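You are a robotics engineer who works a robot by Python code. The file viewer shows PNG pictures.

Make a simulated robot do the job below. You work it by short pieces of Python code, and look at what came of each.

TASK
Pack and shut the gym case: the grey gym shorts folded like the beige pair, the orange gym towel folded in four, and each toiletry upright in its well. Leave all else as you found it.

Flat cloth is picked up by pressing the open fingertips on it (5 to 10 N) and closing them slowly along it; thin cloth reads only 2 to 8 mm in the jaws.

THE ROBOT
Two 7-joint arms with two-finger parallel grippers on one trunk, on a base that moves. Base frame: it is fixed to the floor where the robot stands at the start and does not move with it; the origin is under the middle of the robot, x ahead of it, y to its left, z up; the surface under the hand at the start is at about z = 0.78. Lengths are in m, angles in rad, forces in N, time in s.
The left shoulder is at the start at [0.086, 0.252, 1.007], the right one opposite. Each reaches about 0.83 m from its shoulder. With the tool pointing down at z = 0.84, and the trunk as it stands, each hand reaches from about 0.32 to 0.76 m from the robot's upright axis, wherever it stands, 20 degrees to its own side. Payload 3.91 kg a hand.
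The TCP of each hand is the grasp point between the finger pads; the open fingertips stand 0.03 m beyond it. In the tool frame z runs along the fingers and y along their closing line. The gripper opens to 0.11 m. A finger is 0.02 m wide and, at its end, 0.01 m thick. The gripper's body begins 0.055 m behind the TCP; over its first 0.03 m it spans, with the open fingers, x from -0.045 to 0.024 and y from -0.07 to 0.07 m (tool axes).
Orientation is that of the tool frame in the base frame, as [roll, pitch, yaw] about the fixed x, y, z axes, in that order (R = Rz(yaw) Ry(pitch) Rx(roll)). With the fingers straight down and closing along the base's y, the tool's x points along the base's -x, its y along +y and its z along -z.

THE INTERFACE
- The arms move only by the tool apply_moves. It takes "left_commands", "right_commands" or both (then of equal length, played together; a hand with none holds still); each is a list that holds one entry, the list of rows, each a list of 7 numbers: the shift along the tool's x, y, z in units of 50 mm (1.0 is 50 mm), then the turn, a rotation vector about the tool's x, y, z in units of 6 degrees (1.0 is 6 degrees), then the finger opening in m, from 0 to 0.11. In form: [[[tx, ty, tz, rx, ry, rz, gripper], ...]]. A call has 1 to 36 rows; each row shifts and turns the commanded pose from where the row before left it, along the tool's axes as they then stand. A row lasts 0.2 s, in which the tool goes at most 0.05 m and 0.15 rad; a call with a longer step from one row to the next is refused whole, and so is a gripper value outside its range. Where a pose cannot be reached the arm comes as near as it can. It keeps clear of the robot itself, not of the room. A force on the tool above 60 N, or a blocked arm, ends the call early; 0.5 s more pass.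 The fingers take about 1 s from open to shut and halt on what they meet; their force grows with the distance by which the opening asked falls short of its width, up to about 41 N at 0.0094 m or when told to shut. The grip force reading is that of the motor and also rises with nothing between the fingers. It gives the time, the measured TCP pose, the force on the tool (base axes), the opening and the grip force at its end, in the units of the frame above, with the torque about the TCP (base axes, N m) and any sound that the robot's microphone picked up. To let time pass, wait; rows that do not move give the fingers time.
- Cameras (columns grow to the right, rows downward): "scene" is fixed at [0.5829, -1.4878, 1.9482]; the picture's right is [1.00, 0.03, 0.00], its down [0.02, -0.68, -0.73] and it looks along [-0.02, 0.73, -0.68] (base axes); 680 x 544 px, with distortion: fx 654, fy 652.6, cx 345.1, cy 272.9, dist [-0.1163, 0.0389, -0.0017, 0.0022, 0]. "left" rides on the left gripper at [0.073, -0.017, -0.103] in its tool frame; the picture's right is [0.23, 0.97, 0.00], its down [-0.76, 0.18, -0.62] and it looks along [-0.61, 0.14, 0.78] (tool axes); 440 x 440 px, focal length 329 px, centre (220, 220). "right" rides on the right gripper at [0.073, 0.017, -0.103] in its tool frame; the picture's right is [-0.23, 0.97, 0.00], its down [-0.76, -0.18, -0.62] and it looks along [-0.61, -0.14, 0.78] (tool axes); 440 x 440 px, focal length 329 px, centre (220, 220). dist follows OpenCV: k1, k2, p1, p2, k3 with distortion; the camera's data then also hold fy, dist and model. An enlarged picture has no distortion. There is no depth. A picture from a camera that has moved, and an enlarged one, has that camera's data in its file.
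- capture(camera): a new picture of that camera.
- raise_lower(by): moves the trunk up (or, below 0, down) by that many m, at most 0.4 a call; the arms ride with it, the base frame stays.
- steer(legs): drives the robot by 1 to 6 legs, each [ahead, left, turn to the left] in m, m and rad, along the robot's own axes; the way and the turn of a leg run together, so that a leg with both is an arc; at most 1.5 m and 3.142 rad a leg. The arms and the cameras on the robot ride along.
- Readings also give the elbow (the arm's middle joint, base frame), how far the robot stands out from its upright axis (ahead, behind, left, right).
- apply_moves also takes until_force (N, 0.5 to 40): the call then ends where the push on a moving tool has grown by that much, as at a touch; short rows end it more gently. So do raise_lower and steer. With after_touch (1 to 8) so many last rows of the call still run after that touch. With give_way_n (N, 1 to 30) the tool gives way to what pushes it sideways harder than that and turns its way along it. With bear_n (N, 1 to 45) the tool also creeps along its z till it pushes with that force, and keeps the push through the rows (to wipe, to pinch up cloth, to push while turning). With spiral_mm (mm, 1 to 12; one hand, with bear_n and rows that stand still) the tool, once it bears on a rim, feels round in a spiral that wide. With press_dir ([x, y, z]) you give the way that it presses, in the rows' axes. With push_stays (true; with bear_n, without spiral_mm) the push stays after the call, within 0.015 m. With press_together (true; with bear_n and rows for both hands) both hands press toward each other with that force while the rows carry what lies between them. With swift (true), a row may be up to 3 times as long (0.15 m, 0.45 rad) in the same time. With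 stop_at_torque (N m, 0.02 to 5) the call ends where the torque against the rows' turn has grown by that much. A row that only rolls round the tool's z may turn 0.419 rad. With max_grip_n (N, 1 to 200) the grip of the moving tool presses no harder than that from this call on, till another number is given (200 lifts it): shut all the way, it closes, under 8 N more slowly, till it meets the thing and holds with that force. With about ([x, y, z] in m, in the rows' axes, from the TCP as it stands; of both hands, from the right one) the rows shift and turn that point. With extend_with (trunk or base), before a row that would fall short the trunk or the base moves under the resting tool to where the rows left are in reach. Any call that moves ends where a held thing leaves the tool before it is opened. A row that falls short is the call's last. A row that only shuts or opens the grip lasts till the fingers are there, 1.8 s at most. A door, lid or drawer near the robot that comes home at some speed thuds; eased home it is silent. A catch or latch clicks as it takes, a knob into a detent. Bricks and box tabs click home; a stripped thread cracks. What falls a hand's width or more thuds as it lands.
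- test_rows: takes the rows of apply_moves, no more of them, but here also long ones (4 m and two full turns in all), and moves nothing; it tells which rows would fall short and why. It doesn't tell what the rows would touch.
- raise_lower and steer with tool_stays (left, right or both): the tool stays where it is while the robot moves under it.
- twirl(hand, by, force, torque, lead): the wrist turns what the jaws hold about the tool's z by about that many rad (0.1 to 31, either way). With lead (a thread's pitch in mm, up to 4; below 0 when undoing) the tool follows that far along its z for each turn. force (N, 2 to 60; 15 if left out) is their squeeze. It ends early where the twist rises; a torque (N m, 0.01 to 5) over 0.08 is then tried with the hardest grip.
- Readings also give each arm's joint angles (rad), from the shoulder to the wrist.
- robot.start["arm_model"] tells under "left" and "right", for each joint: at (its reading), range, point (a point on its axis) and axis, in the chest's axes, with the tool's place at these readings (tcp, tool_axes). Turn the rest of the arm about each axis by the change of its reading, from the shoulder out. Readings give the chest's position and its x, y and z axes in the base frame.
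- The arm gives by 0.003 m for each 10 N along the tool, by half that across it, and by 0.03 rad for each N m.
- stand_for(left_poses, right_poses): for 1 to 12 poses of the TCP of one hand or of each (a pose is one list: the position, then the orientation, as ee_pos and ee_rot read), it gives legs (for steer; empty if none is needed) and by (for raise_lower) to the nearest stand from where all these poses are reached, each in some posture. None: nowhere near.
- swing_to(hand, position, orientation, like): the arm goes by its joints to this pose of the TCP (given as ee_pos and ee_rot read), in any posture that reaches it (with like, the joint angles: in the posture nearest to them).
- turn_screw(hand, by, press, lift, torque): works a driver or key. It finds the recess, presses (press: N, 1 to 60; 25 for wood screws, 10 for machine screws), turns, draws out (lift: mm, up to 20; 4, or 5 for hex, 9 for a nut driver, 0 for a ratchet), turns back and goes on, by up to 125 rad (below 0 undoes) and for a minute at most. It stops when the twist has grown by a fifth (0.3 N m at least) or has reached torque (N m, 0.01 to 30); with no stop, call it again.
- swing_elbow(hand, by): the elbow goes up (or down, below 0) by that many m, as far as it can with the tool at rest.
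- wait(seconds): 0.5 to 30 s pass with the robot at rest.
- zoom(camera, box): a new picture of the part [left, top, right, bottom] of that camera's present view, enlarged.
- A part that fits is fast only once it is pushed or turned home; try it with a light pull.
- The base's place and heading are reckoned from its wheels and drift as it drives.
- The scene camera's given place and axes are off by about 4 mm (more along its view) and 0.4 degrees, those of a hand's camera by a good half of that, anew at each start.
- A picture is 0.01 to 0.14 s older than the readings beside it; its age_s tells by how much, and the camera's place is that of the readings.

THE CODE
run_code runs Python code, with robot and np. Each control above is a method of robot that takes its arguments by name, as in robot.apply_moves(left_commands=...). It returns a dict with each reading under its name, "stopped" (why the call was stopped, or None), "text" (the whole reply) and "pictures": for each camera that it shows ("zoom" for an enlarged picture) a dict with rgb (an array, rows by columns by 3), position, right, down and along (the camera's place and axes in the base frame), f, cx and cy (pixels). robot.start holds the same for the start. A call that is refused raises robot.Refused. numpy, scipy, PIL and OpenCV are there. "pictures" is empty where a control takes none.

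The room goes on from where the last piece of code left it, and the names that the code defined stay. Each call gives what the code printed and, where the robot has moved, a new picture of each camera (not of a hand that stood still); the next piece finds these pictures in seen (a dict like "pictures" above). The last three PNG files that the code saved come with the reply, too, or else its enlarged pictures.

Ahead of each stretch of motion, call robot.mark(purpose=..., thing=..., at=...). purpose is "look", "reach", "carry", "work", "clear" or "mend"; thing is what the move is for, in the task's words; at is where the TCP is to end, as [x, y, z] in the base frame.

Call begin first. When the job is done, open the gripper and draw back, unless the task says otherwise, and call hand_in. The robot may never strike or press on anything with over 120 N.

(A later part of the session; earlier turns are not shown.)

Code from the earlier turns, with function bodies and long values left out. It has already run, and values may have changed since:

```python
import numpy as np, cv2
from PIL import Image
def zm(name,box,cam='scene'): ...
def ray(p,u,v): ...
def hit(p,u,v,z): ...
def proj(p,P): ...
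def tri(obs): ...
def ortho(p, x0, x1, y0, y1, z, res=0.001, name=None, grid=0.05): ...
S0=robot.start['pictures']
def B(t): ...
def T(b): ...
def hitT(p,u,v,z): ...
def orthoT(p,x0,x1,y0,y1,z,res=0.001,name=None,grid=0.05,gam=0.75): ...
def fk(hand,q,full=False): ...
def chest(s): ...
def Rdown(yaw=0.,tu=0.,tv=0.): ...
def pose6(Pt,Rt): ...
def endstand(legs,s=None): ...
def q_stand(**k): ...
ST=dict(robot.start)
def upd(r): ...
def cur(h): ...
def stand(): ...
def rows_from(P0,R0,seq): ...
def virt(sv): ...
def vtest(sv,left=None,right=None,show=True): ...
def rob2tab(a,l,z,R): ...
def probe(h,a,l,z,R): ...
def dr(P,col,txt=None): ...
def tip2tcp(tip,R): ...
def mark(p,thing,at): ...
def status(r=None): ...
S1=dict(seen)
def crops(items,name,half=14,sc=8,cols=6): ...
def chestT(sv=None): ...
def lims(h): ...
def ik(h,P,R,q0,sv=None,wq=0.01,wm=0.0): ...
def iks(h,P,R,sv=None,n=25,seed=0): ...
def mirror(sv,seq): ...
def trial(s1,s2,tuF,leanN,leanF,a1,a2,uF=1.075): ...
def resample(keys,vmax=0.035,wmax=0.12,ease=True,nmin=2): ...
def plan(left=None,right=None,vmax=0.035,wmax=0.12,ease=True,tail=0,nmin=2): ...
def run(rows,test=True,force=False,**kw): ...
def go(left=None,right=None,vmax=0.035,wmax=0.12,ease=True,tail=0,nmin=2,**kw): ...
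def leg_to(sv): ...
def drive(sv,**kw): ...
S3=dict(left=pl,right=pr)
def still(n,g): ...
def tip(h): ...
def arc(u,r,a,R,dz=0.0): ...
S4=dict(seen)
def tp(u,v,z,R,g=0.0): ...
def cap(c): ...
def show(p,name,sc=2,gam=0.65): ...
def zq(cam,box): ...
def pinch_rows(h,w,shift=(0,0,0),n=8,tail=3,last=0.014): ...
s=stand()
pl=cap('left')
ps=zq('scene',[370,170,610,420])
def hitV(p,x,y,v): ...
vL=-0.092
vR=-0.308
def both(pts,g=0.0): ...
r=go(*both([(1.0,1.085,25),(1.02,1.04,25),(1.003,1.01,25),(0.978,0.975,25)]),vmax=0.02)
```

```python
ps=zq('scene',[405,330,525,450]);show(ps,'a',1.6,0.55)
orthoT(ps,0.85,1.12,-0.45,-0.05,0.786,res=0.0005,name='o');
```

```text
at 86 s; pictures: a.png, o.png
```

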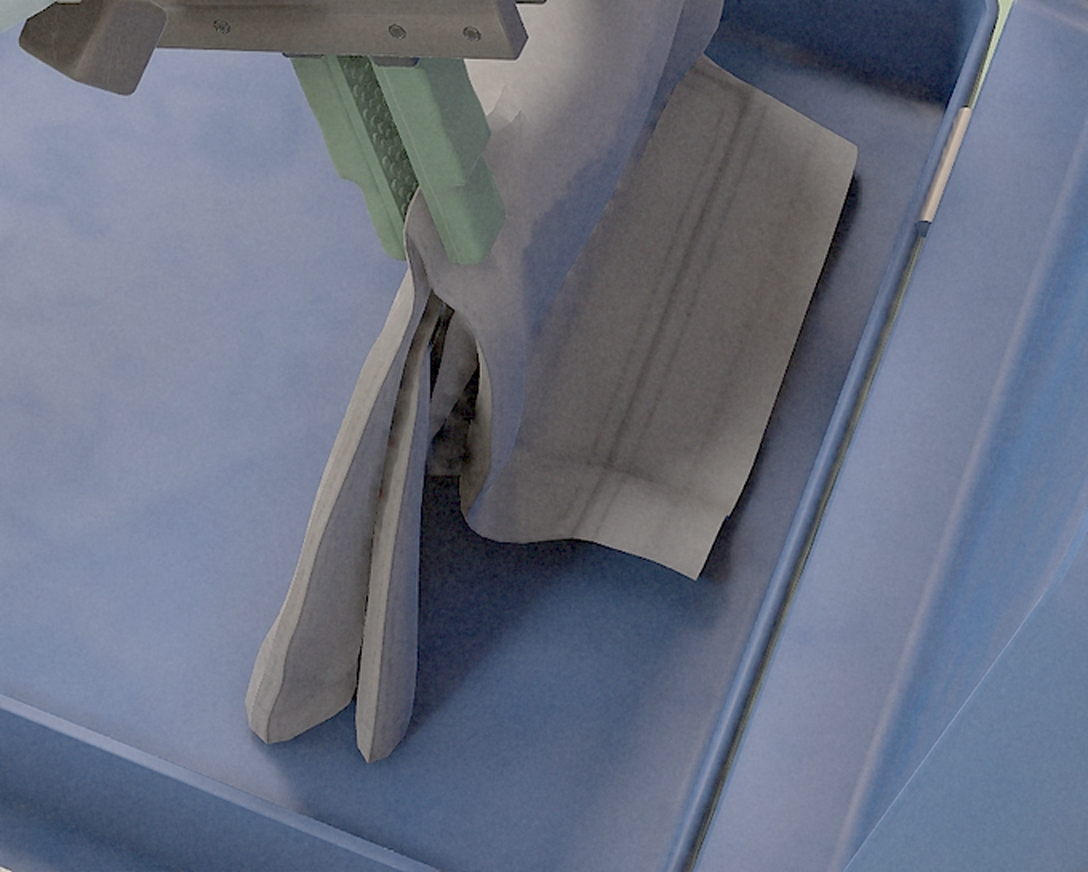

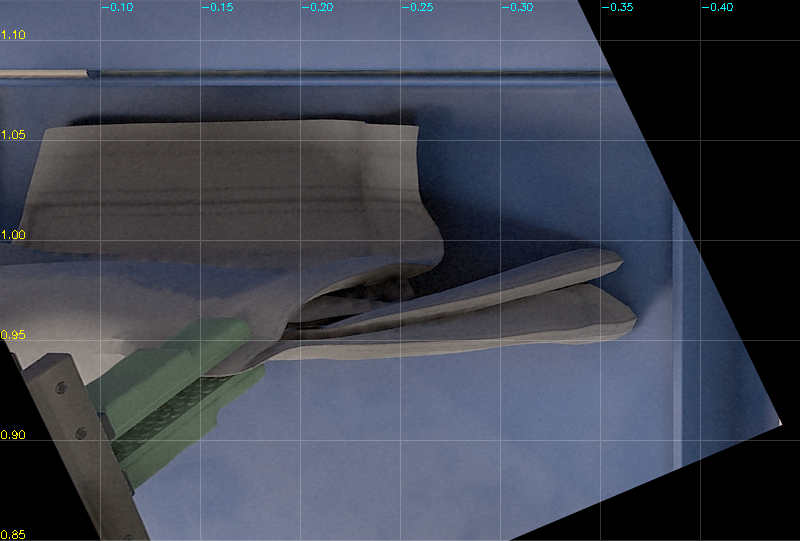

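```python
r=go(*both([(0.968,0.959,25),(0.93,0.941,25),(0.88,0.908,25),(0.828,0.864,23),(0.790,0.813,20)]),vmax=0.018);status(r)
ps=zq('scene',[340,270,540,470]);show(ps,'a',1.6,0.55)
orthoT(ps,0.70,1.12,-0.45,0.0,0.79,res=0.0006,name='o');
```

```text
stopped: None
left P [ 0.7795 -0.092   0.8415] z [ 0.3472  0.0025 -0.9378] y [-0.9378 -0.0009 -0.3472] open 0.0078 gf 11.6 F [ 0.3661 -0.8222 -0.5   ] elb [0.7177 0.2143 1.053 ] q [1.97, 0.578, -1.698, 2.241, -2.131, 1.529, 0.133]
right P [ 0.7789 -0.3069  0.8416] z [ 0.3425 -0.0017 -0.9395] y [-0.9395  0.0018 -0.3425] open 0.0078 gf 14.9 F [-0.152  -0.3961  0.6   ] elb [ 0.7094 -0.6148  1.0429] q [1.929, 0.618, -1.656, 2.257, 1.0, -1.55, 0.094]
stand [ 0.3535 -0.2003 -0.1215] t 90.0 trunk [-0.358, 0.156]
at 90 s; pictures: scene, right, left, a.png, o.png
```

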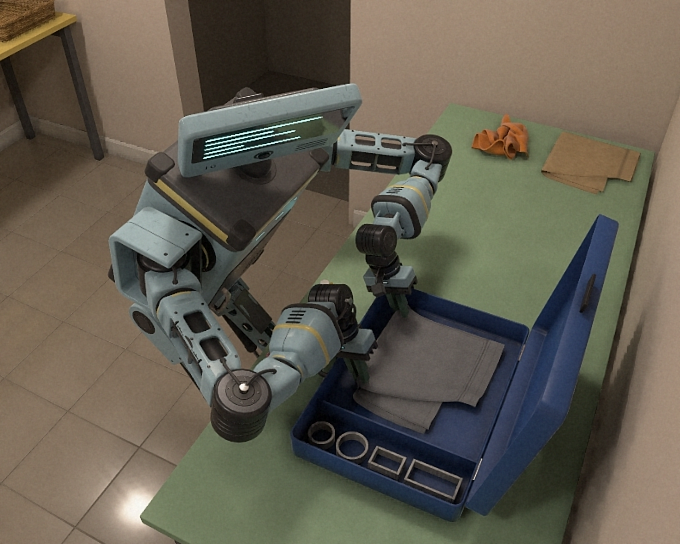

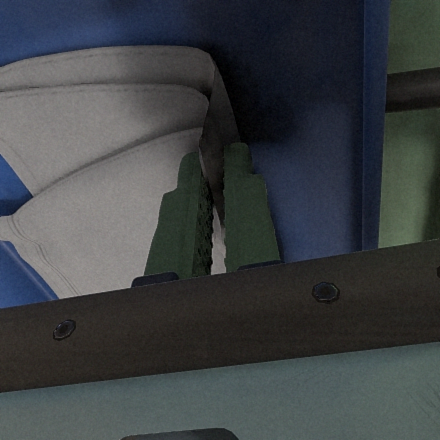

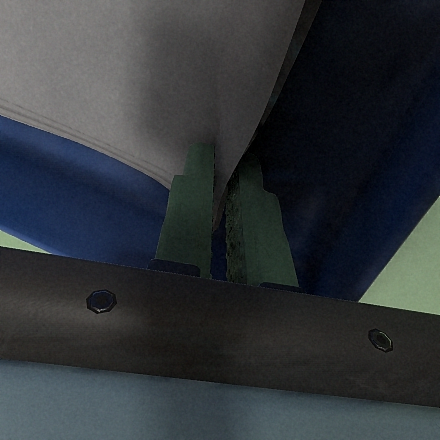

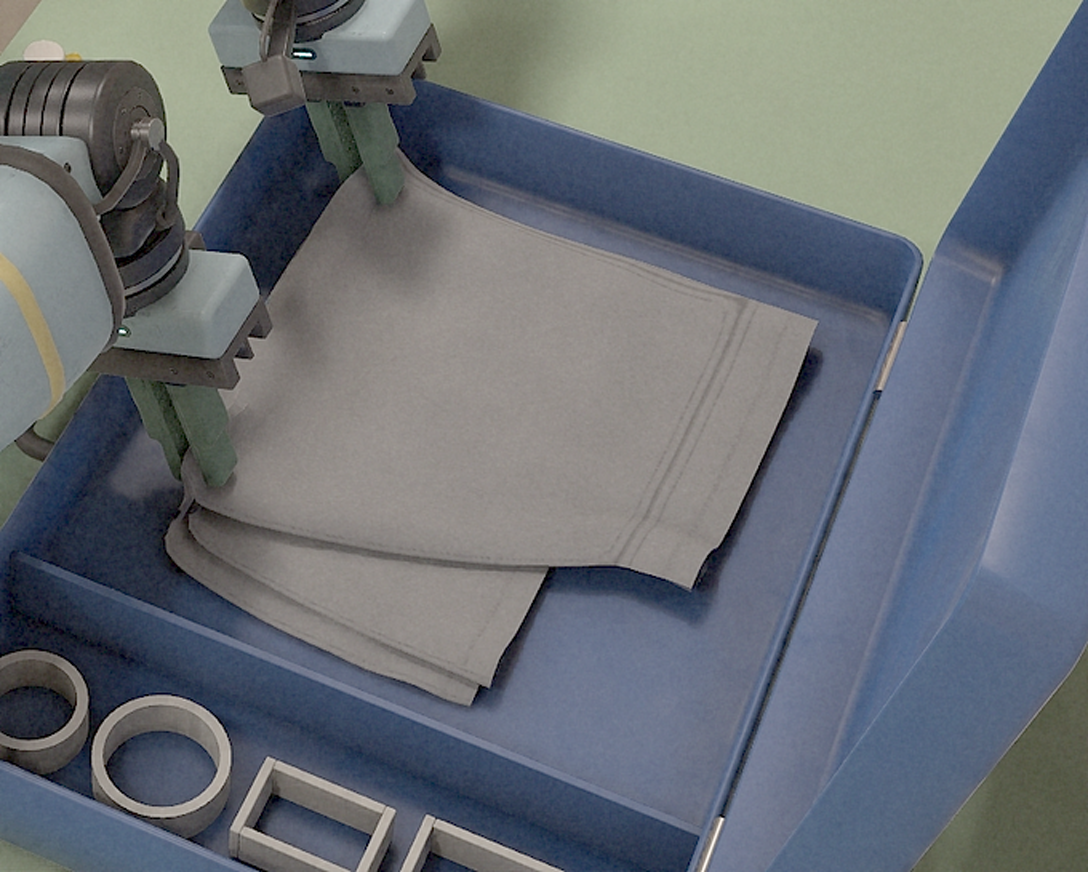

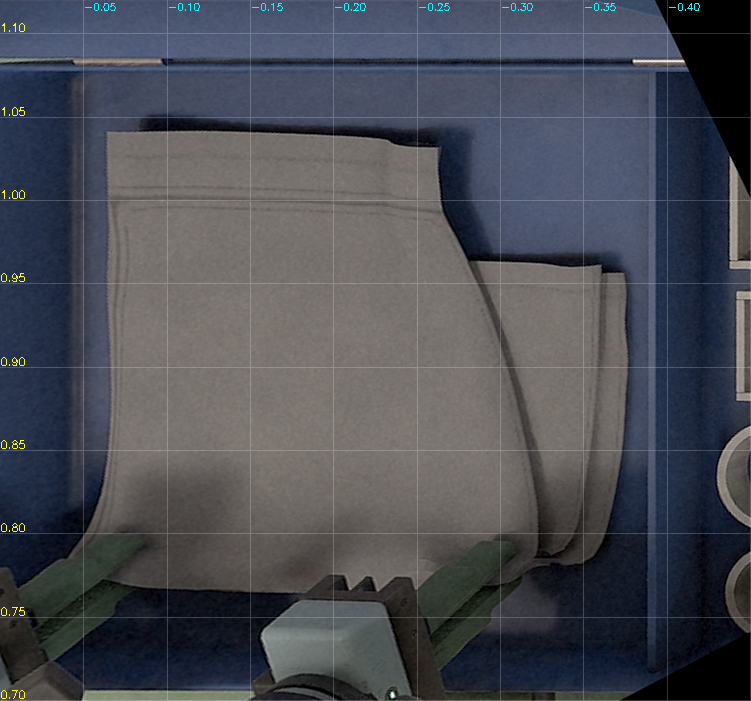

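```python
L,Rr=both([(0.782,0.814,20),(0.775,0.835,18),(0.775,0.90,10)],0.04)
rows=plan(L,Rr,vmax=0.025)
for h in rows:
    for x in rows[h]: x[6]=0.04
    rows[h]=still(1,0.03)+rows[h]
mark('clear','grey gym shorts',L[-1][0])
r=run(rows);status(r)
ps=zq('scene',[340,270,540,470]);show(ps,'a',1.6,0.55)
```

```text
stopped: None
left P [ 0.7701 -0.0925  0.9298] z [ 0.1658 -0.0033 -0.9862] y [-0.9862  0.0018 -0.1658] open 0.04 gf 0.1 F [ 0.2741  0.122  -0.1   ] elb [0.7195 0.2153 1.0991] q [2.105, 0.583, -1.503, 2.187, -1.689, 1.627, 0.024]
right P [ 0.7702 -0.3086  0.9295] z [ 0.1717  0.0052 -0.9851] y [-0.9851 -0.0008 -0.1717] open 0.0396 gf 0.0 F [-0.0507 -0.132   0.3   ] elb [ 0.7124 -0.6167  1.0929] q [2.084, 0.623, -1.482, 2.211, 1.438, -1.639, 0.005]
stand [ 0.3535 -0.2003 -0.1215] t 92.6 trunk [-0.358, 0.156]
at 93 s; pictures: scene, right, left, a.png
```

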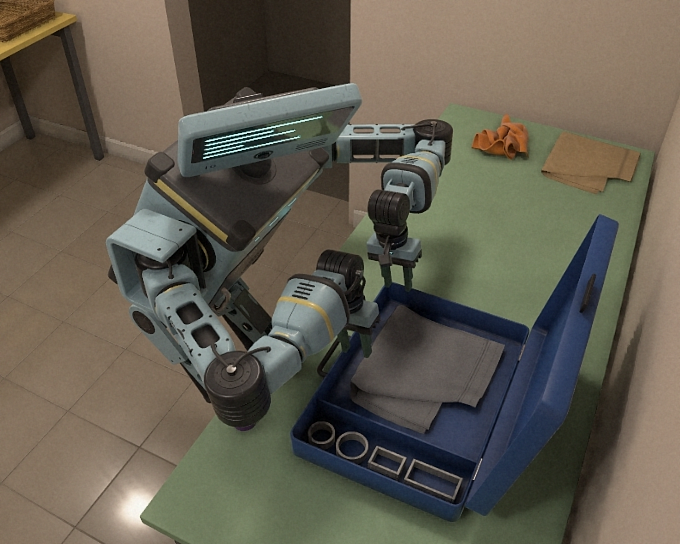

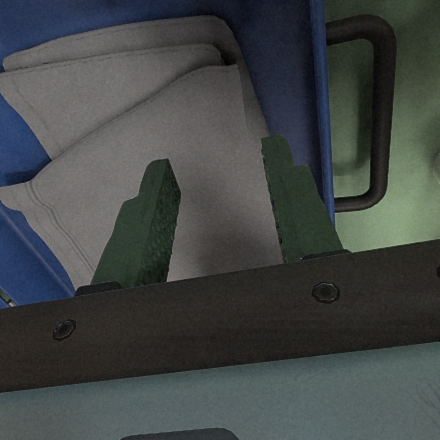

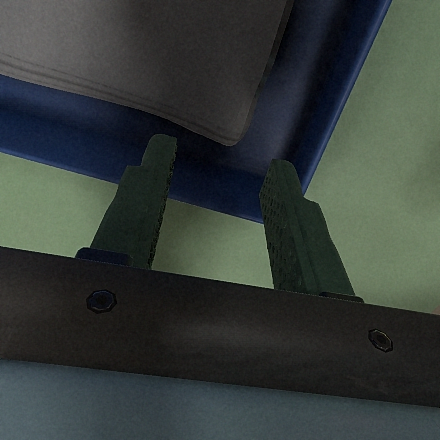

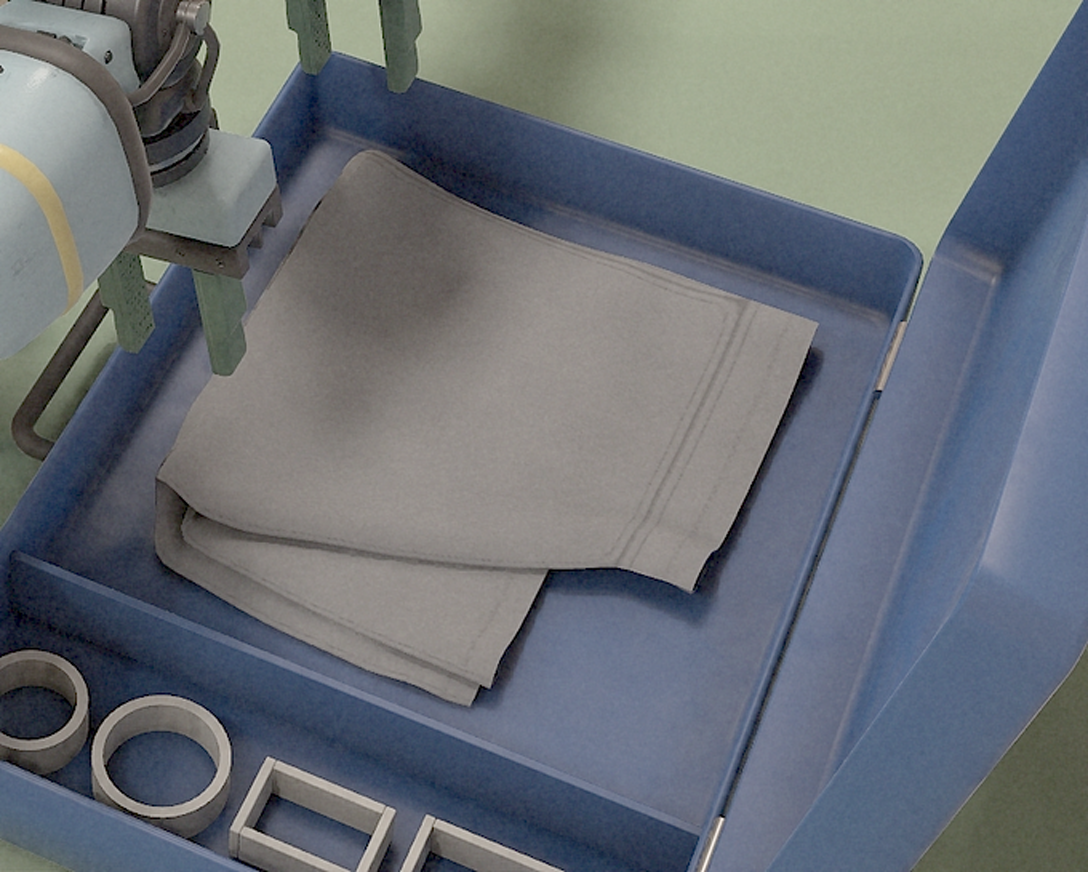

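```python
def cropshow(p,box,sc,gam=0.6):
    im=p['rgb'][box[1]:box[3],box[0]:box[2]]
    return cv2.resize(np.clip(255*(im/255.)**gam,0,255).astype(np.uint8),None,fx=sc,fy=sc,interpolation=cv2.INTER_CUBIC)
a=cropshow(S3['left'],(300,130,440,320),4);b=cropshow(S4['left'],(300,100,440,290),4)
Image.fromarray(np.hstack([a,b])).save('a.png')
pt=zq('scene',[465,108,540,166]);show(pt,'b',1.7,0.55)
```

```text
at 93 s; pictures: a.png, b.png
```

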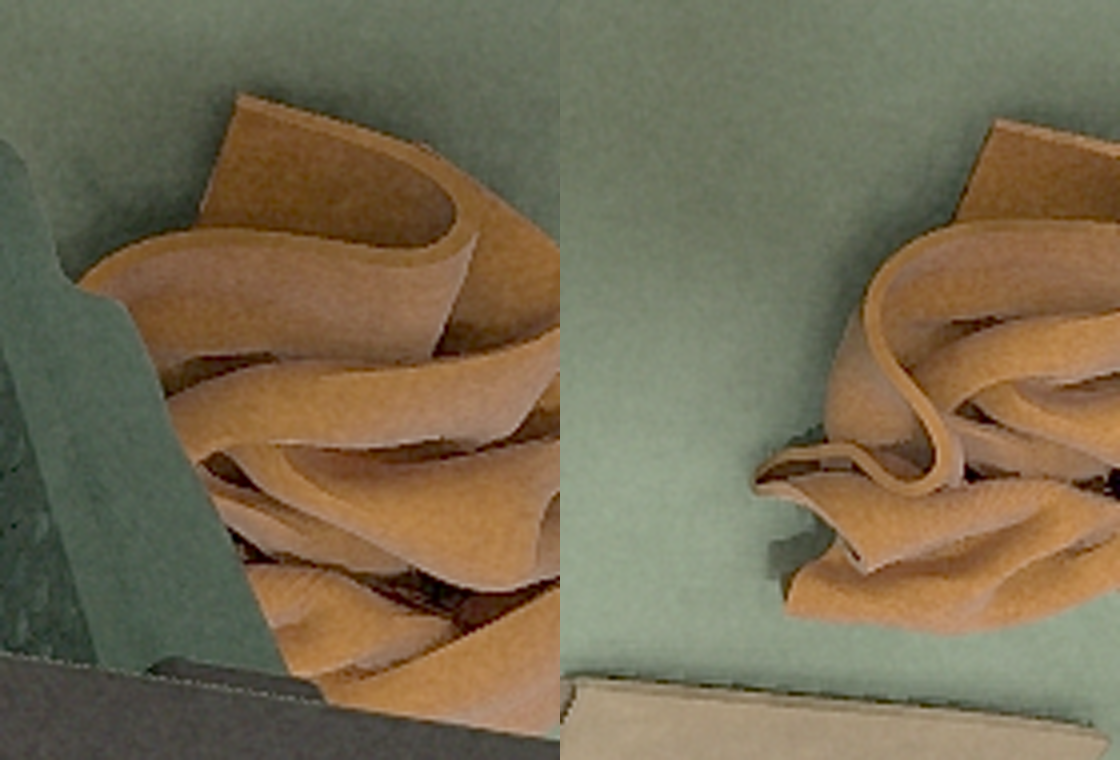

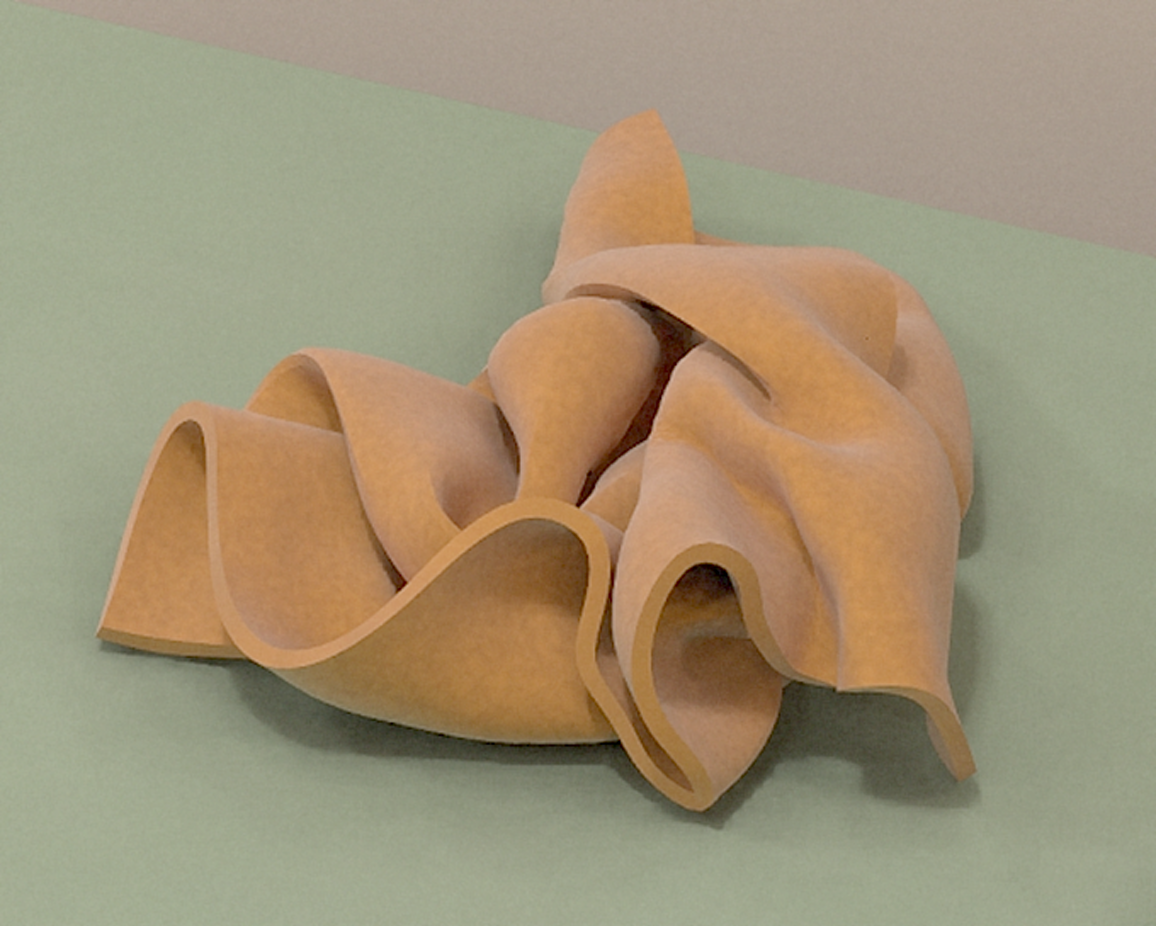

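```python
sc=S0['scene']
print('jamb R',hitT(sc,352,225,0.0),'jamb L',hitT(seen['scene'],192,176,0.0),hitT(seen['scene'],212,166,0.0),'wall',hitT(seen['scene'],105,152,0))
for n,(a,b,c) in dict(A=((100,635),(360,154),(409,131)),V=((700,803),None,(349,221)),B=((970,775),None,(357,253)),B0=((840,688),None,(376,243))).items():
    obs=[(pt,a[0]/1.7,a[1]/1.7)]+([(S3['left'],*b)] if b else [])+[(S4['left'],*c)]
    X,e=tri(obs);print(n,T(X),np.round(e,4))
s4=(0.38,0.42,45)
L=[([0.665,0.83,1.0],Rdown(45))];Rr=[([0.815,0.69,1.0],Rdown(45))]
vtest(s4,L,Rr)
for h,s_ in(('left',L),('right',Rr)): print(ik(h,s_[0][0],s_[0][1],np.array(ST[h+'_joint angles']),s4))
```

```text
jamb R [ 0.1145  1.0714 -0.    ] jamb L [-0.8186  1.0793  0.    ] [-0.776   1.2027  0.    ] wall [-1.4093  1.0648  0.    ]
A [0.7014 0.7602 0.7677] [0.0024 0.0017 0.0034]
V [0.8424 0.7453 0.7746] [0.0049 0.0049]
B [0.894  0.7793 0.782 ] [0.01 0.01]
B0 [0.8616 0.7895 0.7904] [0.0111 0.0111]
(0.38, 0.42, 45) every row is in reach
(array([ 2.1559,  0.4265, -1.3597,  1.7212, -1.4808,  1.795 , -1.8327]), np.float64(7.857660304217795e-06), np.float64(5.6629520055340056e-05), array([0.3911, 0.9536, 1.119 ]))
(array([ 2.2161,  0.542 , -1.4391,  1.7541,  1.7078, -1.7409,  1.2322]), np.float64(3.2777437289372735e-06), np.float64(3.253253133094058e-05), array([0.9188, 0.4047, 1.134 ]))
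at 93 s; pictures: scene
```

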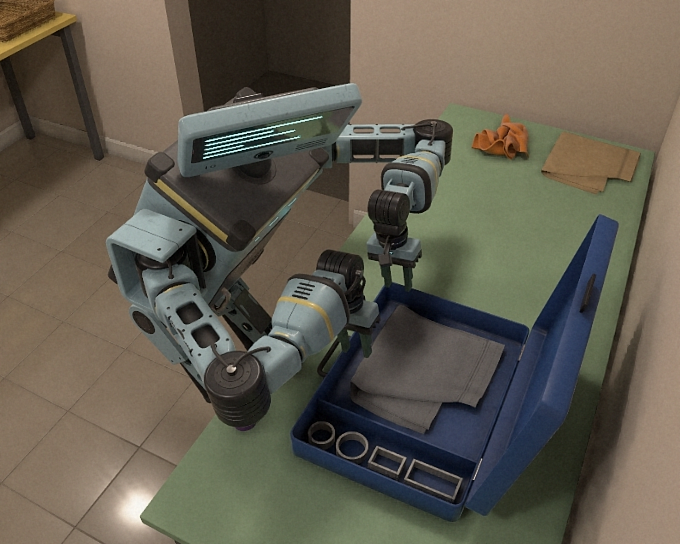

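```python
s4=(0.37,0.39,40)
f=virt(s4)
PL,RL=f([0.665,0.81,0.99],Rdown(40)); PR,RR=f([0.83,0.68,0.99],Rdown(50))
mark('reach','orange gym towel',[0.665,0.81,0.99])
r=go([(PL,RL,0.05)],[(PR,RR,0.05)],vmax=0.04,wmax=0.14)
r=drive(s4);status(r)
pl=cap('left');pr=cap('right');S6=dict(left=pl,right=pr)
show(pl,'a',2.2);show(pr,'b',2.2)
```

```text
steer None [ 0.3669  0.4046 41.0168]
stopped: None
left P [0.6584 0.8254 0.9896] z [ 0.0024 -0.0027 -1.    ] y [-0.656   0.7548 -0.0036] open 0.0488 gf 0.0 F [-0.2034  0.4568  0.    ] elb [0.3804 0.9498 1.1241] q [2.187, 0.555, -1.428, 1.775, -1.457, 1.737, -1.908]
right P [0.8254 0.6967 0.9899] z [ 0.0019 -0.0002 -1.    ] y [-0.7767  0.6298 -0.0016] open 0.0488 gf 0.1 F [ 0.2434  0.4368 -0.1   ] elb [0.8891 0.4001 1.1179] q [2.159, 0.372, -1.398, 1.527, 1.618, -1.766, 0.991]
stand [ 0.3669  0.4046 41.0168] t 101.3 trunk [-0.358, 0.156]
at 101 s; pictures: scene, right, left, a.png, b.png
```

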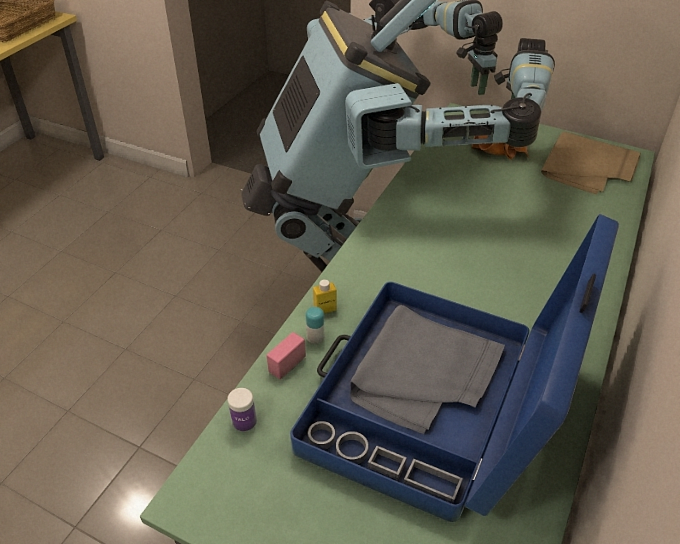

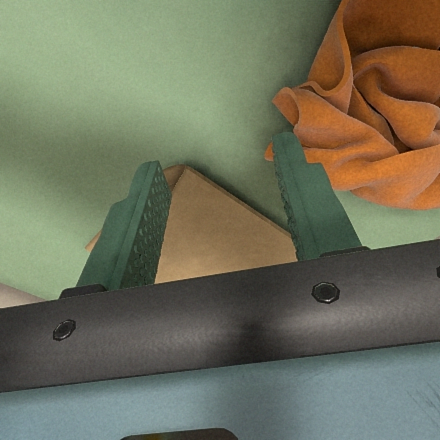

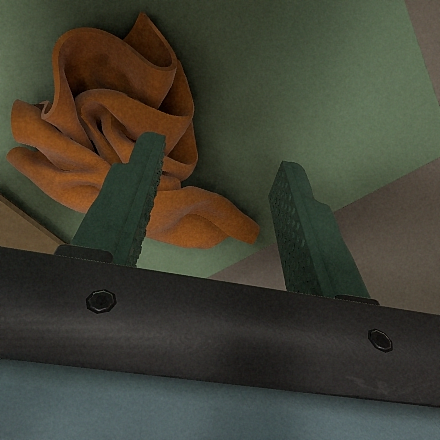

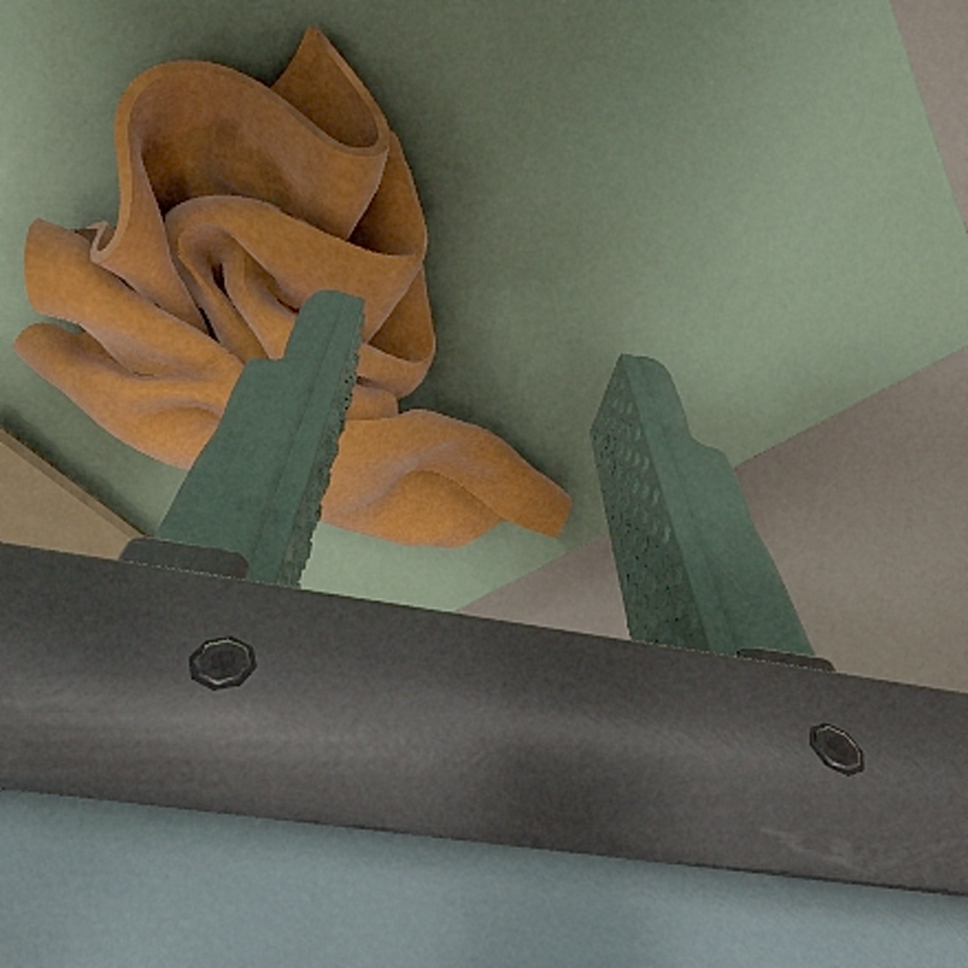

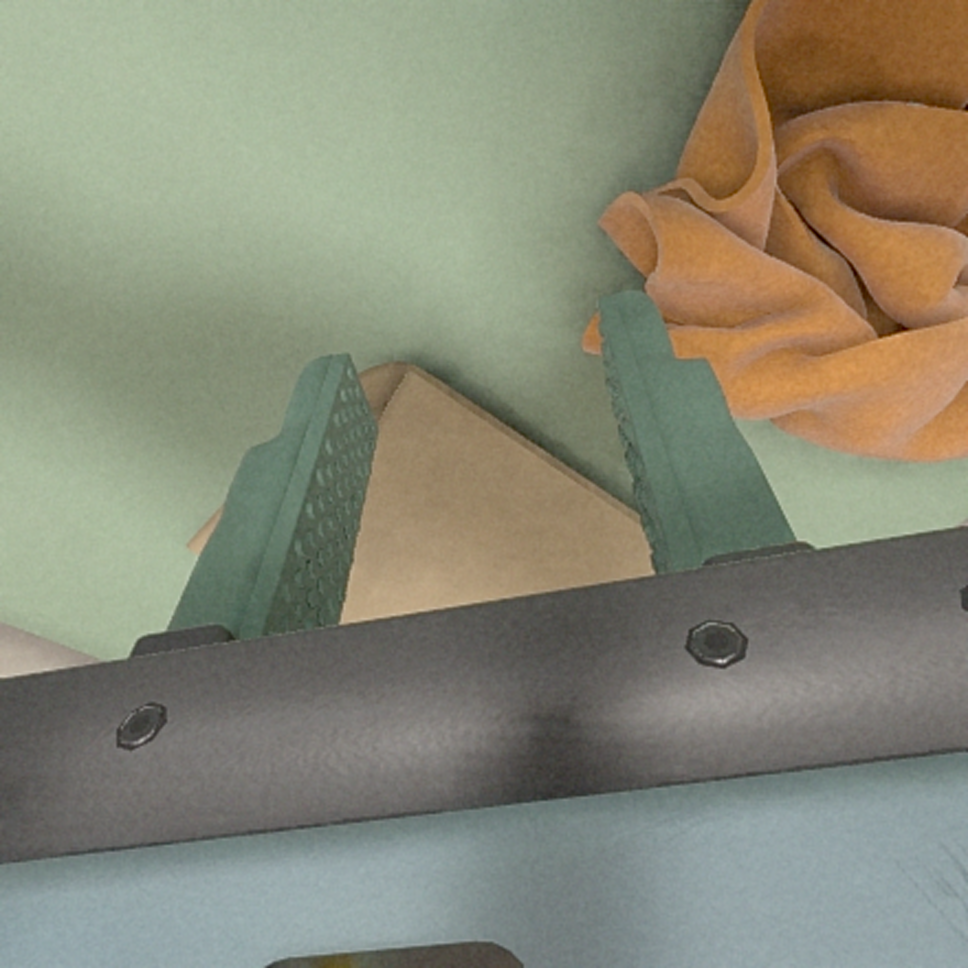

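```python
za=zq('left',[0,0,200,200]);show(za,'a',2.3,0.55)
zb=zq('right',[250,50,390,190]);show(zb,'b',2.3,0.7)
zc_=zq('left',[0,85,110,195]);show(zc_,'c',2.3,0.55)
```

```text
at 101 s; pictures: a.png, b.png, c.png
```

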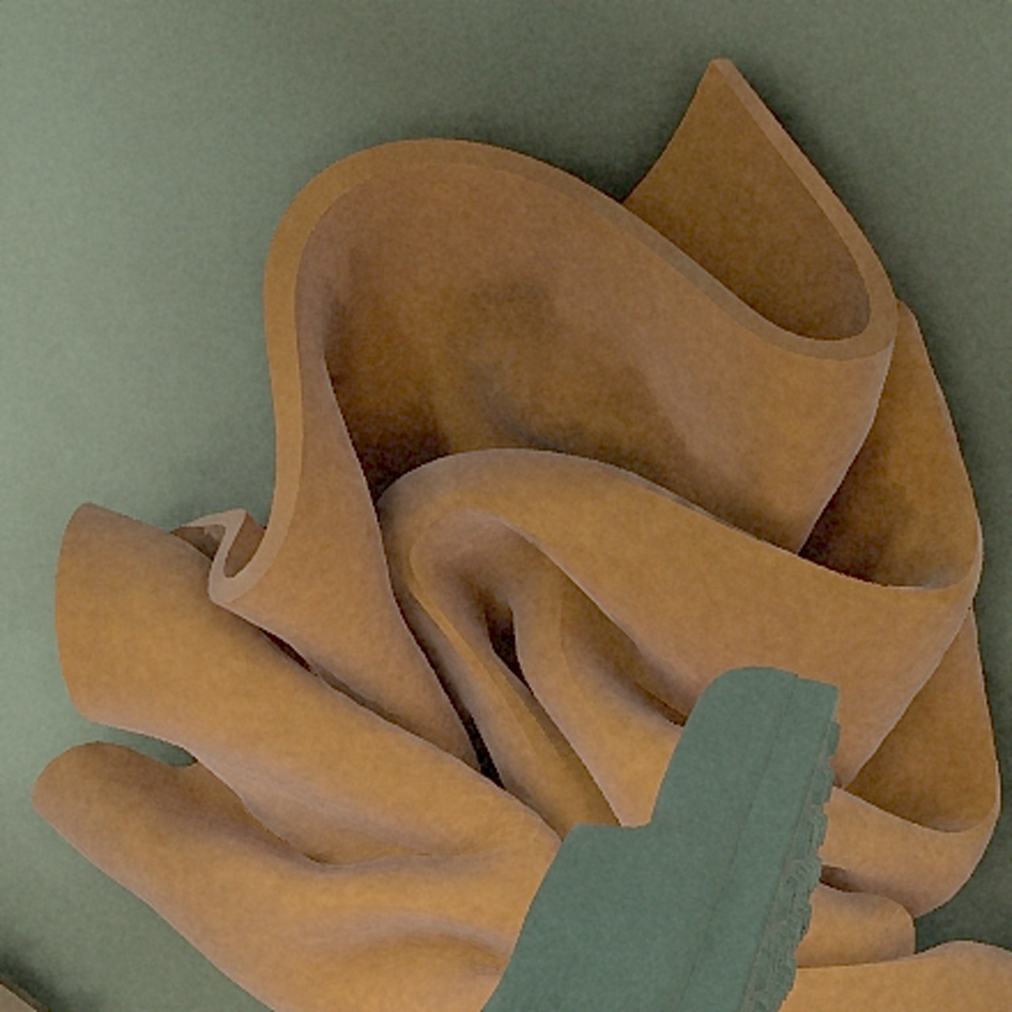

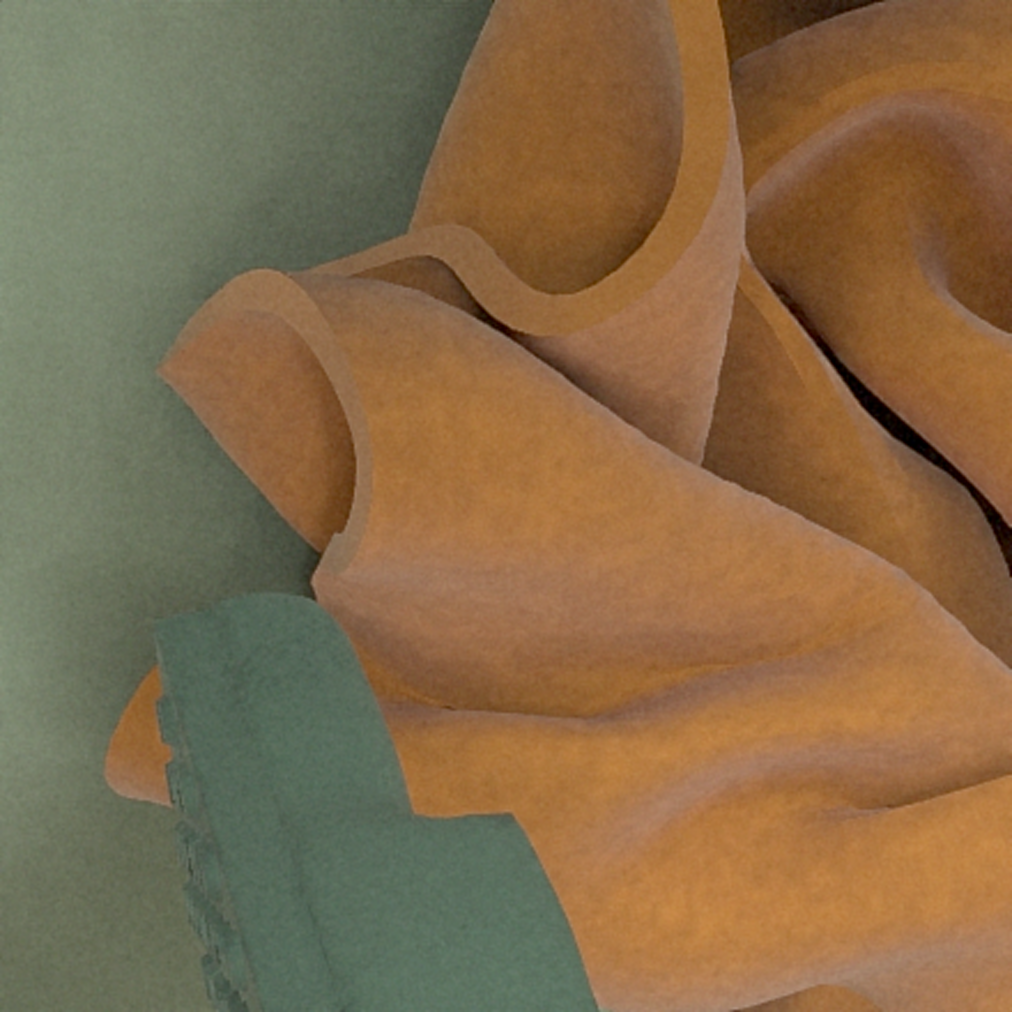

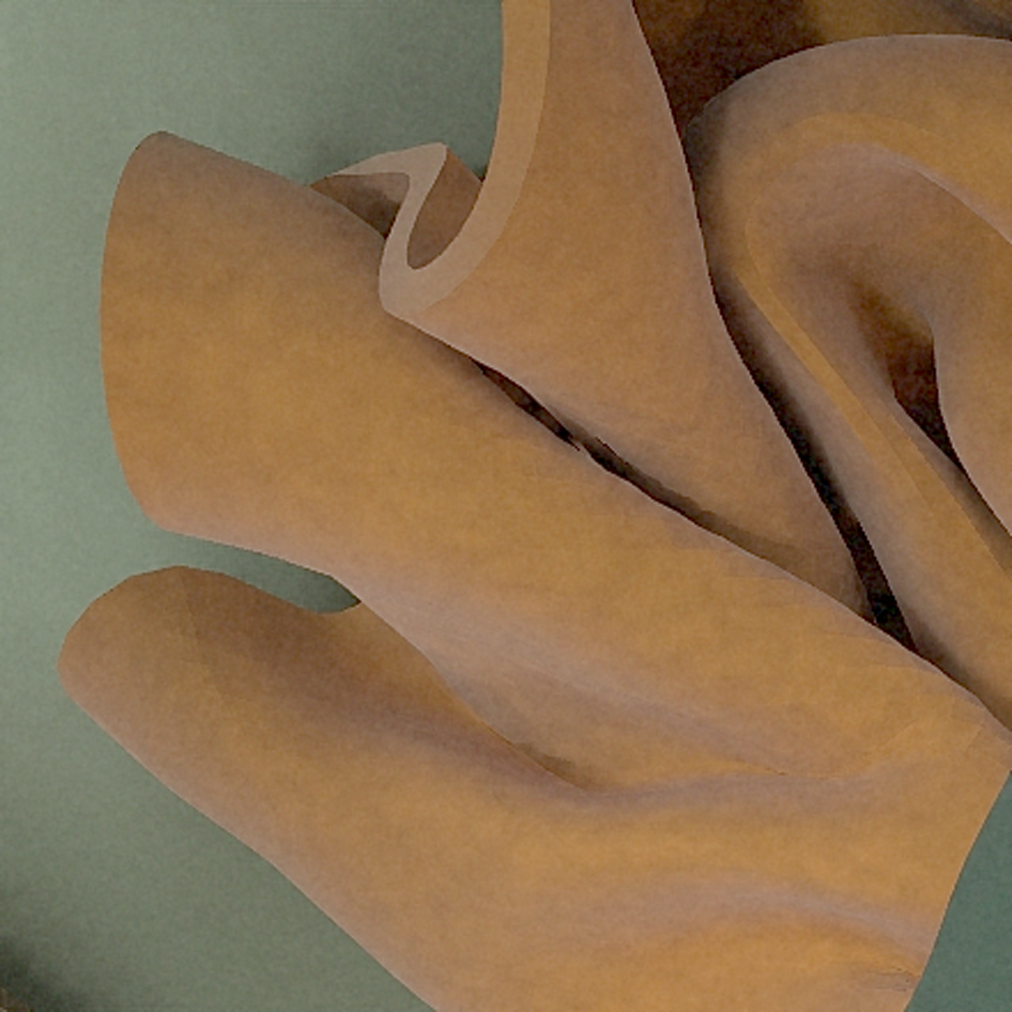

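```python
a=orthoT(pl,0.5,1.05,0.6,1.05,0.781,res=0.001);b=orthoT(pr,0.5,1.05,0.6,1.05,0.781,res=0.001);c=orthoT(S1['scene'],0.5,1.05,0.6,1.05,0.781,res=0.001)
Image.fromarray(np.hstack([a,b,c])).save('o.png')
def shifted(p,d):
    q=dict(p);q['position']=np.array(p['position'])+B(d);return q
def tri_(obs): 
    X,e=tri([(p,x/s,y/s) for p,x,y,s in obs]); return T(X),np.round(e,4)
print('V',tri_([(zb,162,372,2.3),(pt,705,808,1.7)]))
print('hump2 crest',tri_([(zb,262,272,2.3),(zc_,160,132,2.3)]))
print('notch',tri_([(zb,450,228,2.3),(zc_,440,145,2.3)]))
print('notch2',tri_([(zb,540,335,2.3),(zc_,392,315,2.3)]))
print('Btip',tri_([(zb,107,775,2.3),(zc_,60,665,2.3)]))
print('A',tri_([(za,720,60,2.3),(pt,100,635,1.7)]))
```

```text
V (array([0.8319, 0.767 , 0.7517]), array([0.0063, 0.0063]))
hump2 crest (array([0.7984, 0.741 , 0.8259]), array([0.0002, 0.0002]))
notch (array([0.7831, 0.7559, 0.8203]), array([0.0001, 0.0001]))
notch2 (array([0.7835, 0.7627, 0.8436]), array([0.0007, 0.0007]))
Btip (array([0.8518, 0.7664, 0.8286]), array([0.0013, 0.0013]))
A (array([0.6952, 0.757 , 0.7645]), array([0.0061, 0.0061]))
at 101 s; pictures: o.png
```

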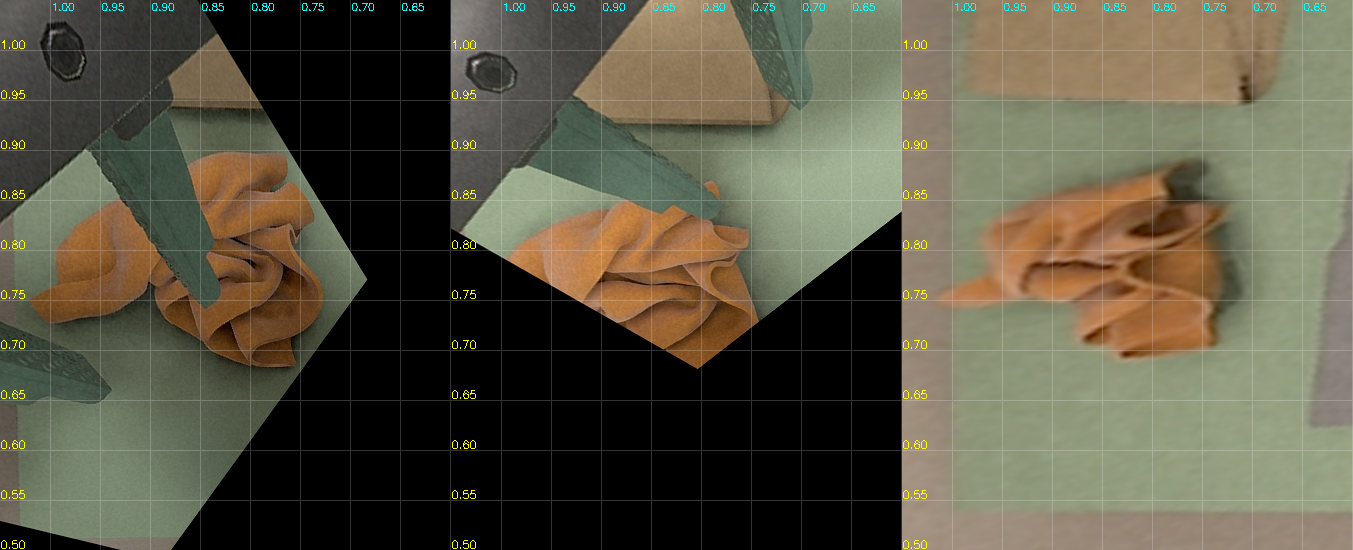

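```python
RA=Rdown(180,45,0); RB=Rdown(90,0,45)
print(RA.T,RB.T)
L=[tp(0.66,0.80,0.93,Rdown(110,20),0.05),tp(0.655,0.778,0.835,RA,0.05)]
Rr=[tp(0.85,0.71,0.92,Rdown(70,0,22),0.04),tp(0.868,0.725,0.845,RB,0.04)]
vtest(None,L+[tp(0.715,0.778,0.792,RA),tp(0.70,0.78,1.0,Rdown(130,20))],Rr+[tp(0.868,0.797,0.80,RB),tp(0.868,0.70,1.0,Rdown(90,0,10))])
q=np.array(ST['left_joint angles'])
for s_ in L+[tp(0.715,0.778,0.792,RA)]:
    q,e,er,el=ik('left',s_[0],s_[1],q);print(np.round(q,2),e,er,el)
q=np.array(ST['right_joint angles'])
for s_ in Rr+[tp(0.868,0.797,0.80,RB)]:
    q,e,er,el=ik('right',s_[0],s_[1],q);print(np.round(q,2),e,er,el)
```

```text
[[ 0.7071 -0.      0.7071]
 [-0.     -1.     -0.    ]
 [ 0.7071  0.     -0.7071]] [[-0.     -0.7071 -0.7071]
 [-1.      0.      0.    ]
 [ 0.      0.7071 -0.7071]]
None every row is in reach
[ 2.    0.71 -1.32  2.11 -1.76  1.5  -0.56] 5.5381002095218415e-06 4.9447443359432856e-05 [0.3319 0.9659 1.0743]
[ 1.25  0.82 -1.03  2.37 -2.5   1.19  0.63] 5.914986534217395e-06 6.763148965471063e-05 [0.238  0.9267 0.9206]
[ 1.26  0.66 -1.1   2.13 -2.58  1.12  0.57] 1.4446822866041442e-06 1.620173713590972e-06 [0.2845 0.9083 0.8949]
[ 2.    0.6  -1.36  1.77  1.41 -1.38  0.66] 1.8482459781599576e-06 2.0038601801359875e-05 [0.9122 0.3295 1.0731]
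[ 1.75  0.77 -1.41  1.87  1.09 -0.81  0.32] 2.225283776372131e-06 2.611143141309425e-05 [0.9093 0.2637 1.0101]
[ 1.72  0.54 -1.44  1.58  1.06 -0.73  0.26] 2.1754774491097903e-06 6.100953817925918e-06 [0.8932 0.3353 0.9859]
at 101 s; pictures: scene
```

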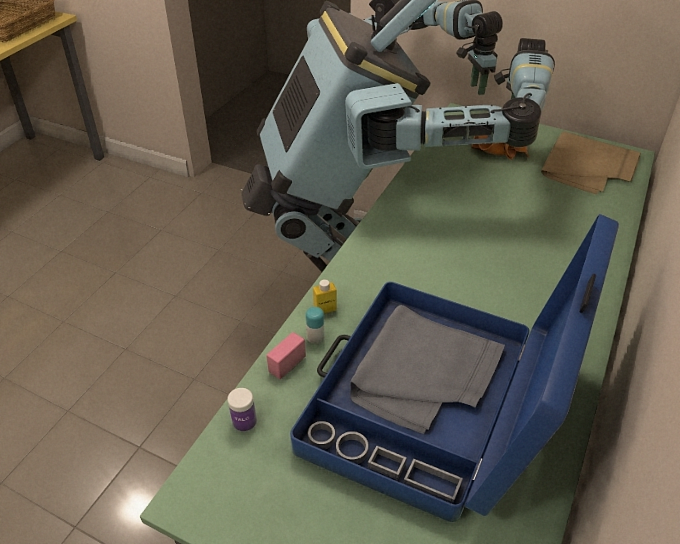

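```python
mark('reach','orange gym towel, two corners',L[-1][0])
r=go(L,Rr,vmax=0.035,wmax=0.145);status(r)
pl=cap('left');pr=cap('right');S7=dict(left=pl,right=pr)
z7l=zq('left',[100,0,340,240]);z7r=zq('right',[110,0,350,240]);show(z7l,'a',2.2,0.55);show(z7r,'b',2.2,0.7)
```

```text
stopped: None
left P [0.6336 0.7779 0.8564] z [ 0.7082 -0.0003 -0.706 ] y [ 0.0008 -1.      0.0011] open 0.0488 gf 0.1 F [-0.5581 -0.4674 -1.7   ] elb [0.2461 0.9524 0.9719] q [1.513, 0.894, -1.325, 2.368, -2.517, 1.077, 0.806]
right P [0.8686 0.7036 0.8664] z [ 0.0004  0.7082 -0.706 ] y [-1.     -0.0005 -0.0011] open 0.0396 gf 0.1 F [-0.5068 -1.3203  0.9   ] elb [0.9084 0.2632 1.006 ] q [1.731, 0.768, -1.382, 1.873, 1.082, -0.817, 0.307]
stand [ 0.3669  0.4047 41.0168] t 105.5 trunk [-0.358, 0.156]
at 105 s; pictures: scene, right, left, a.png, b.png
```

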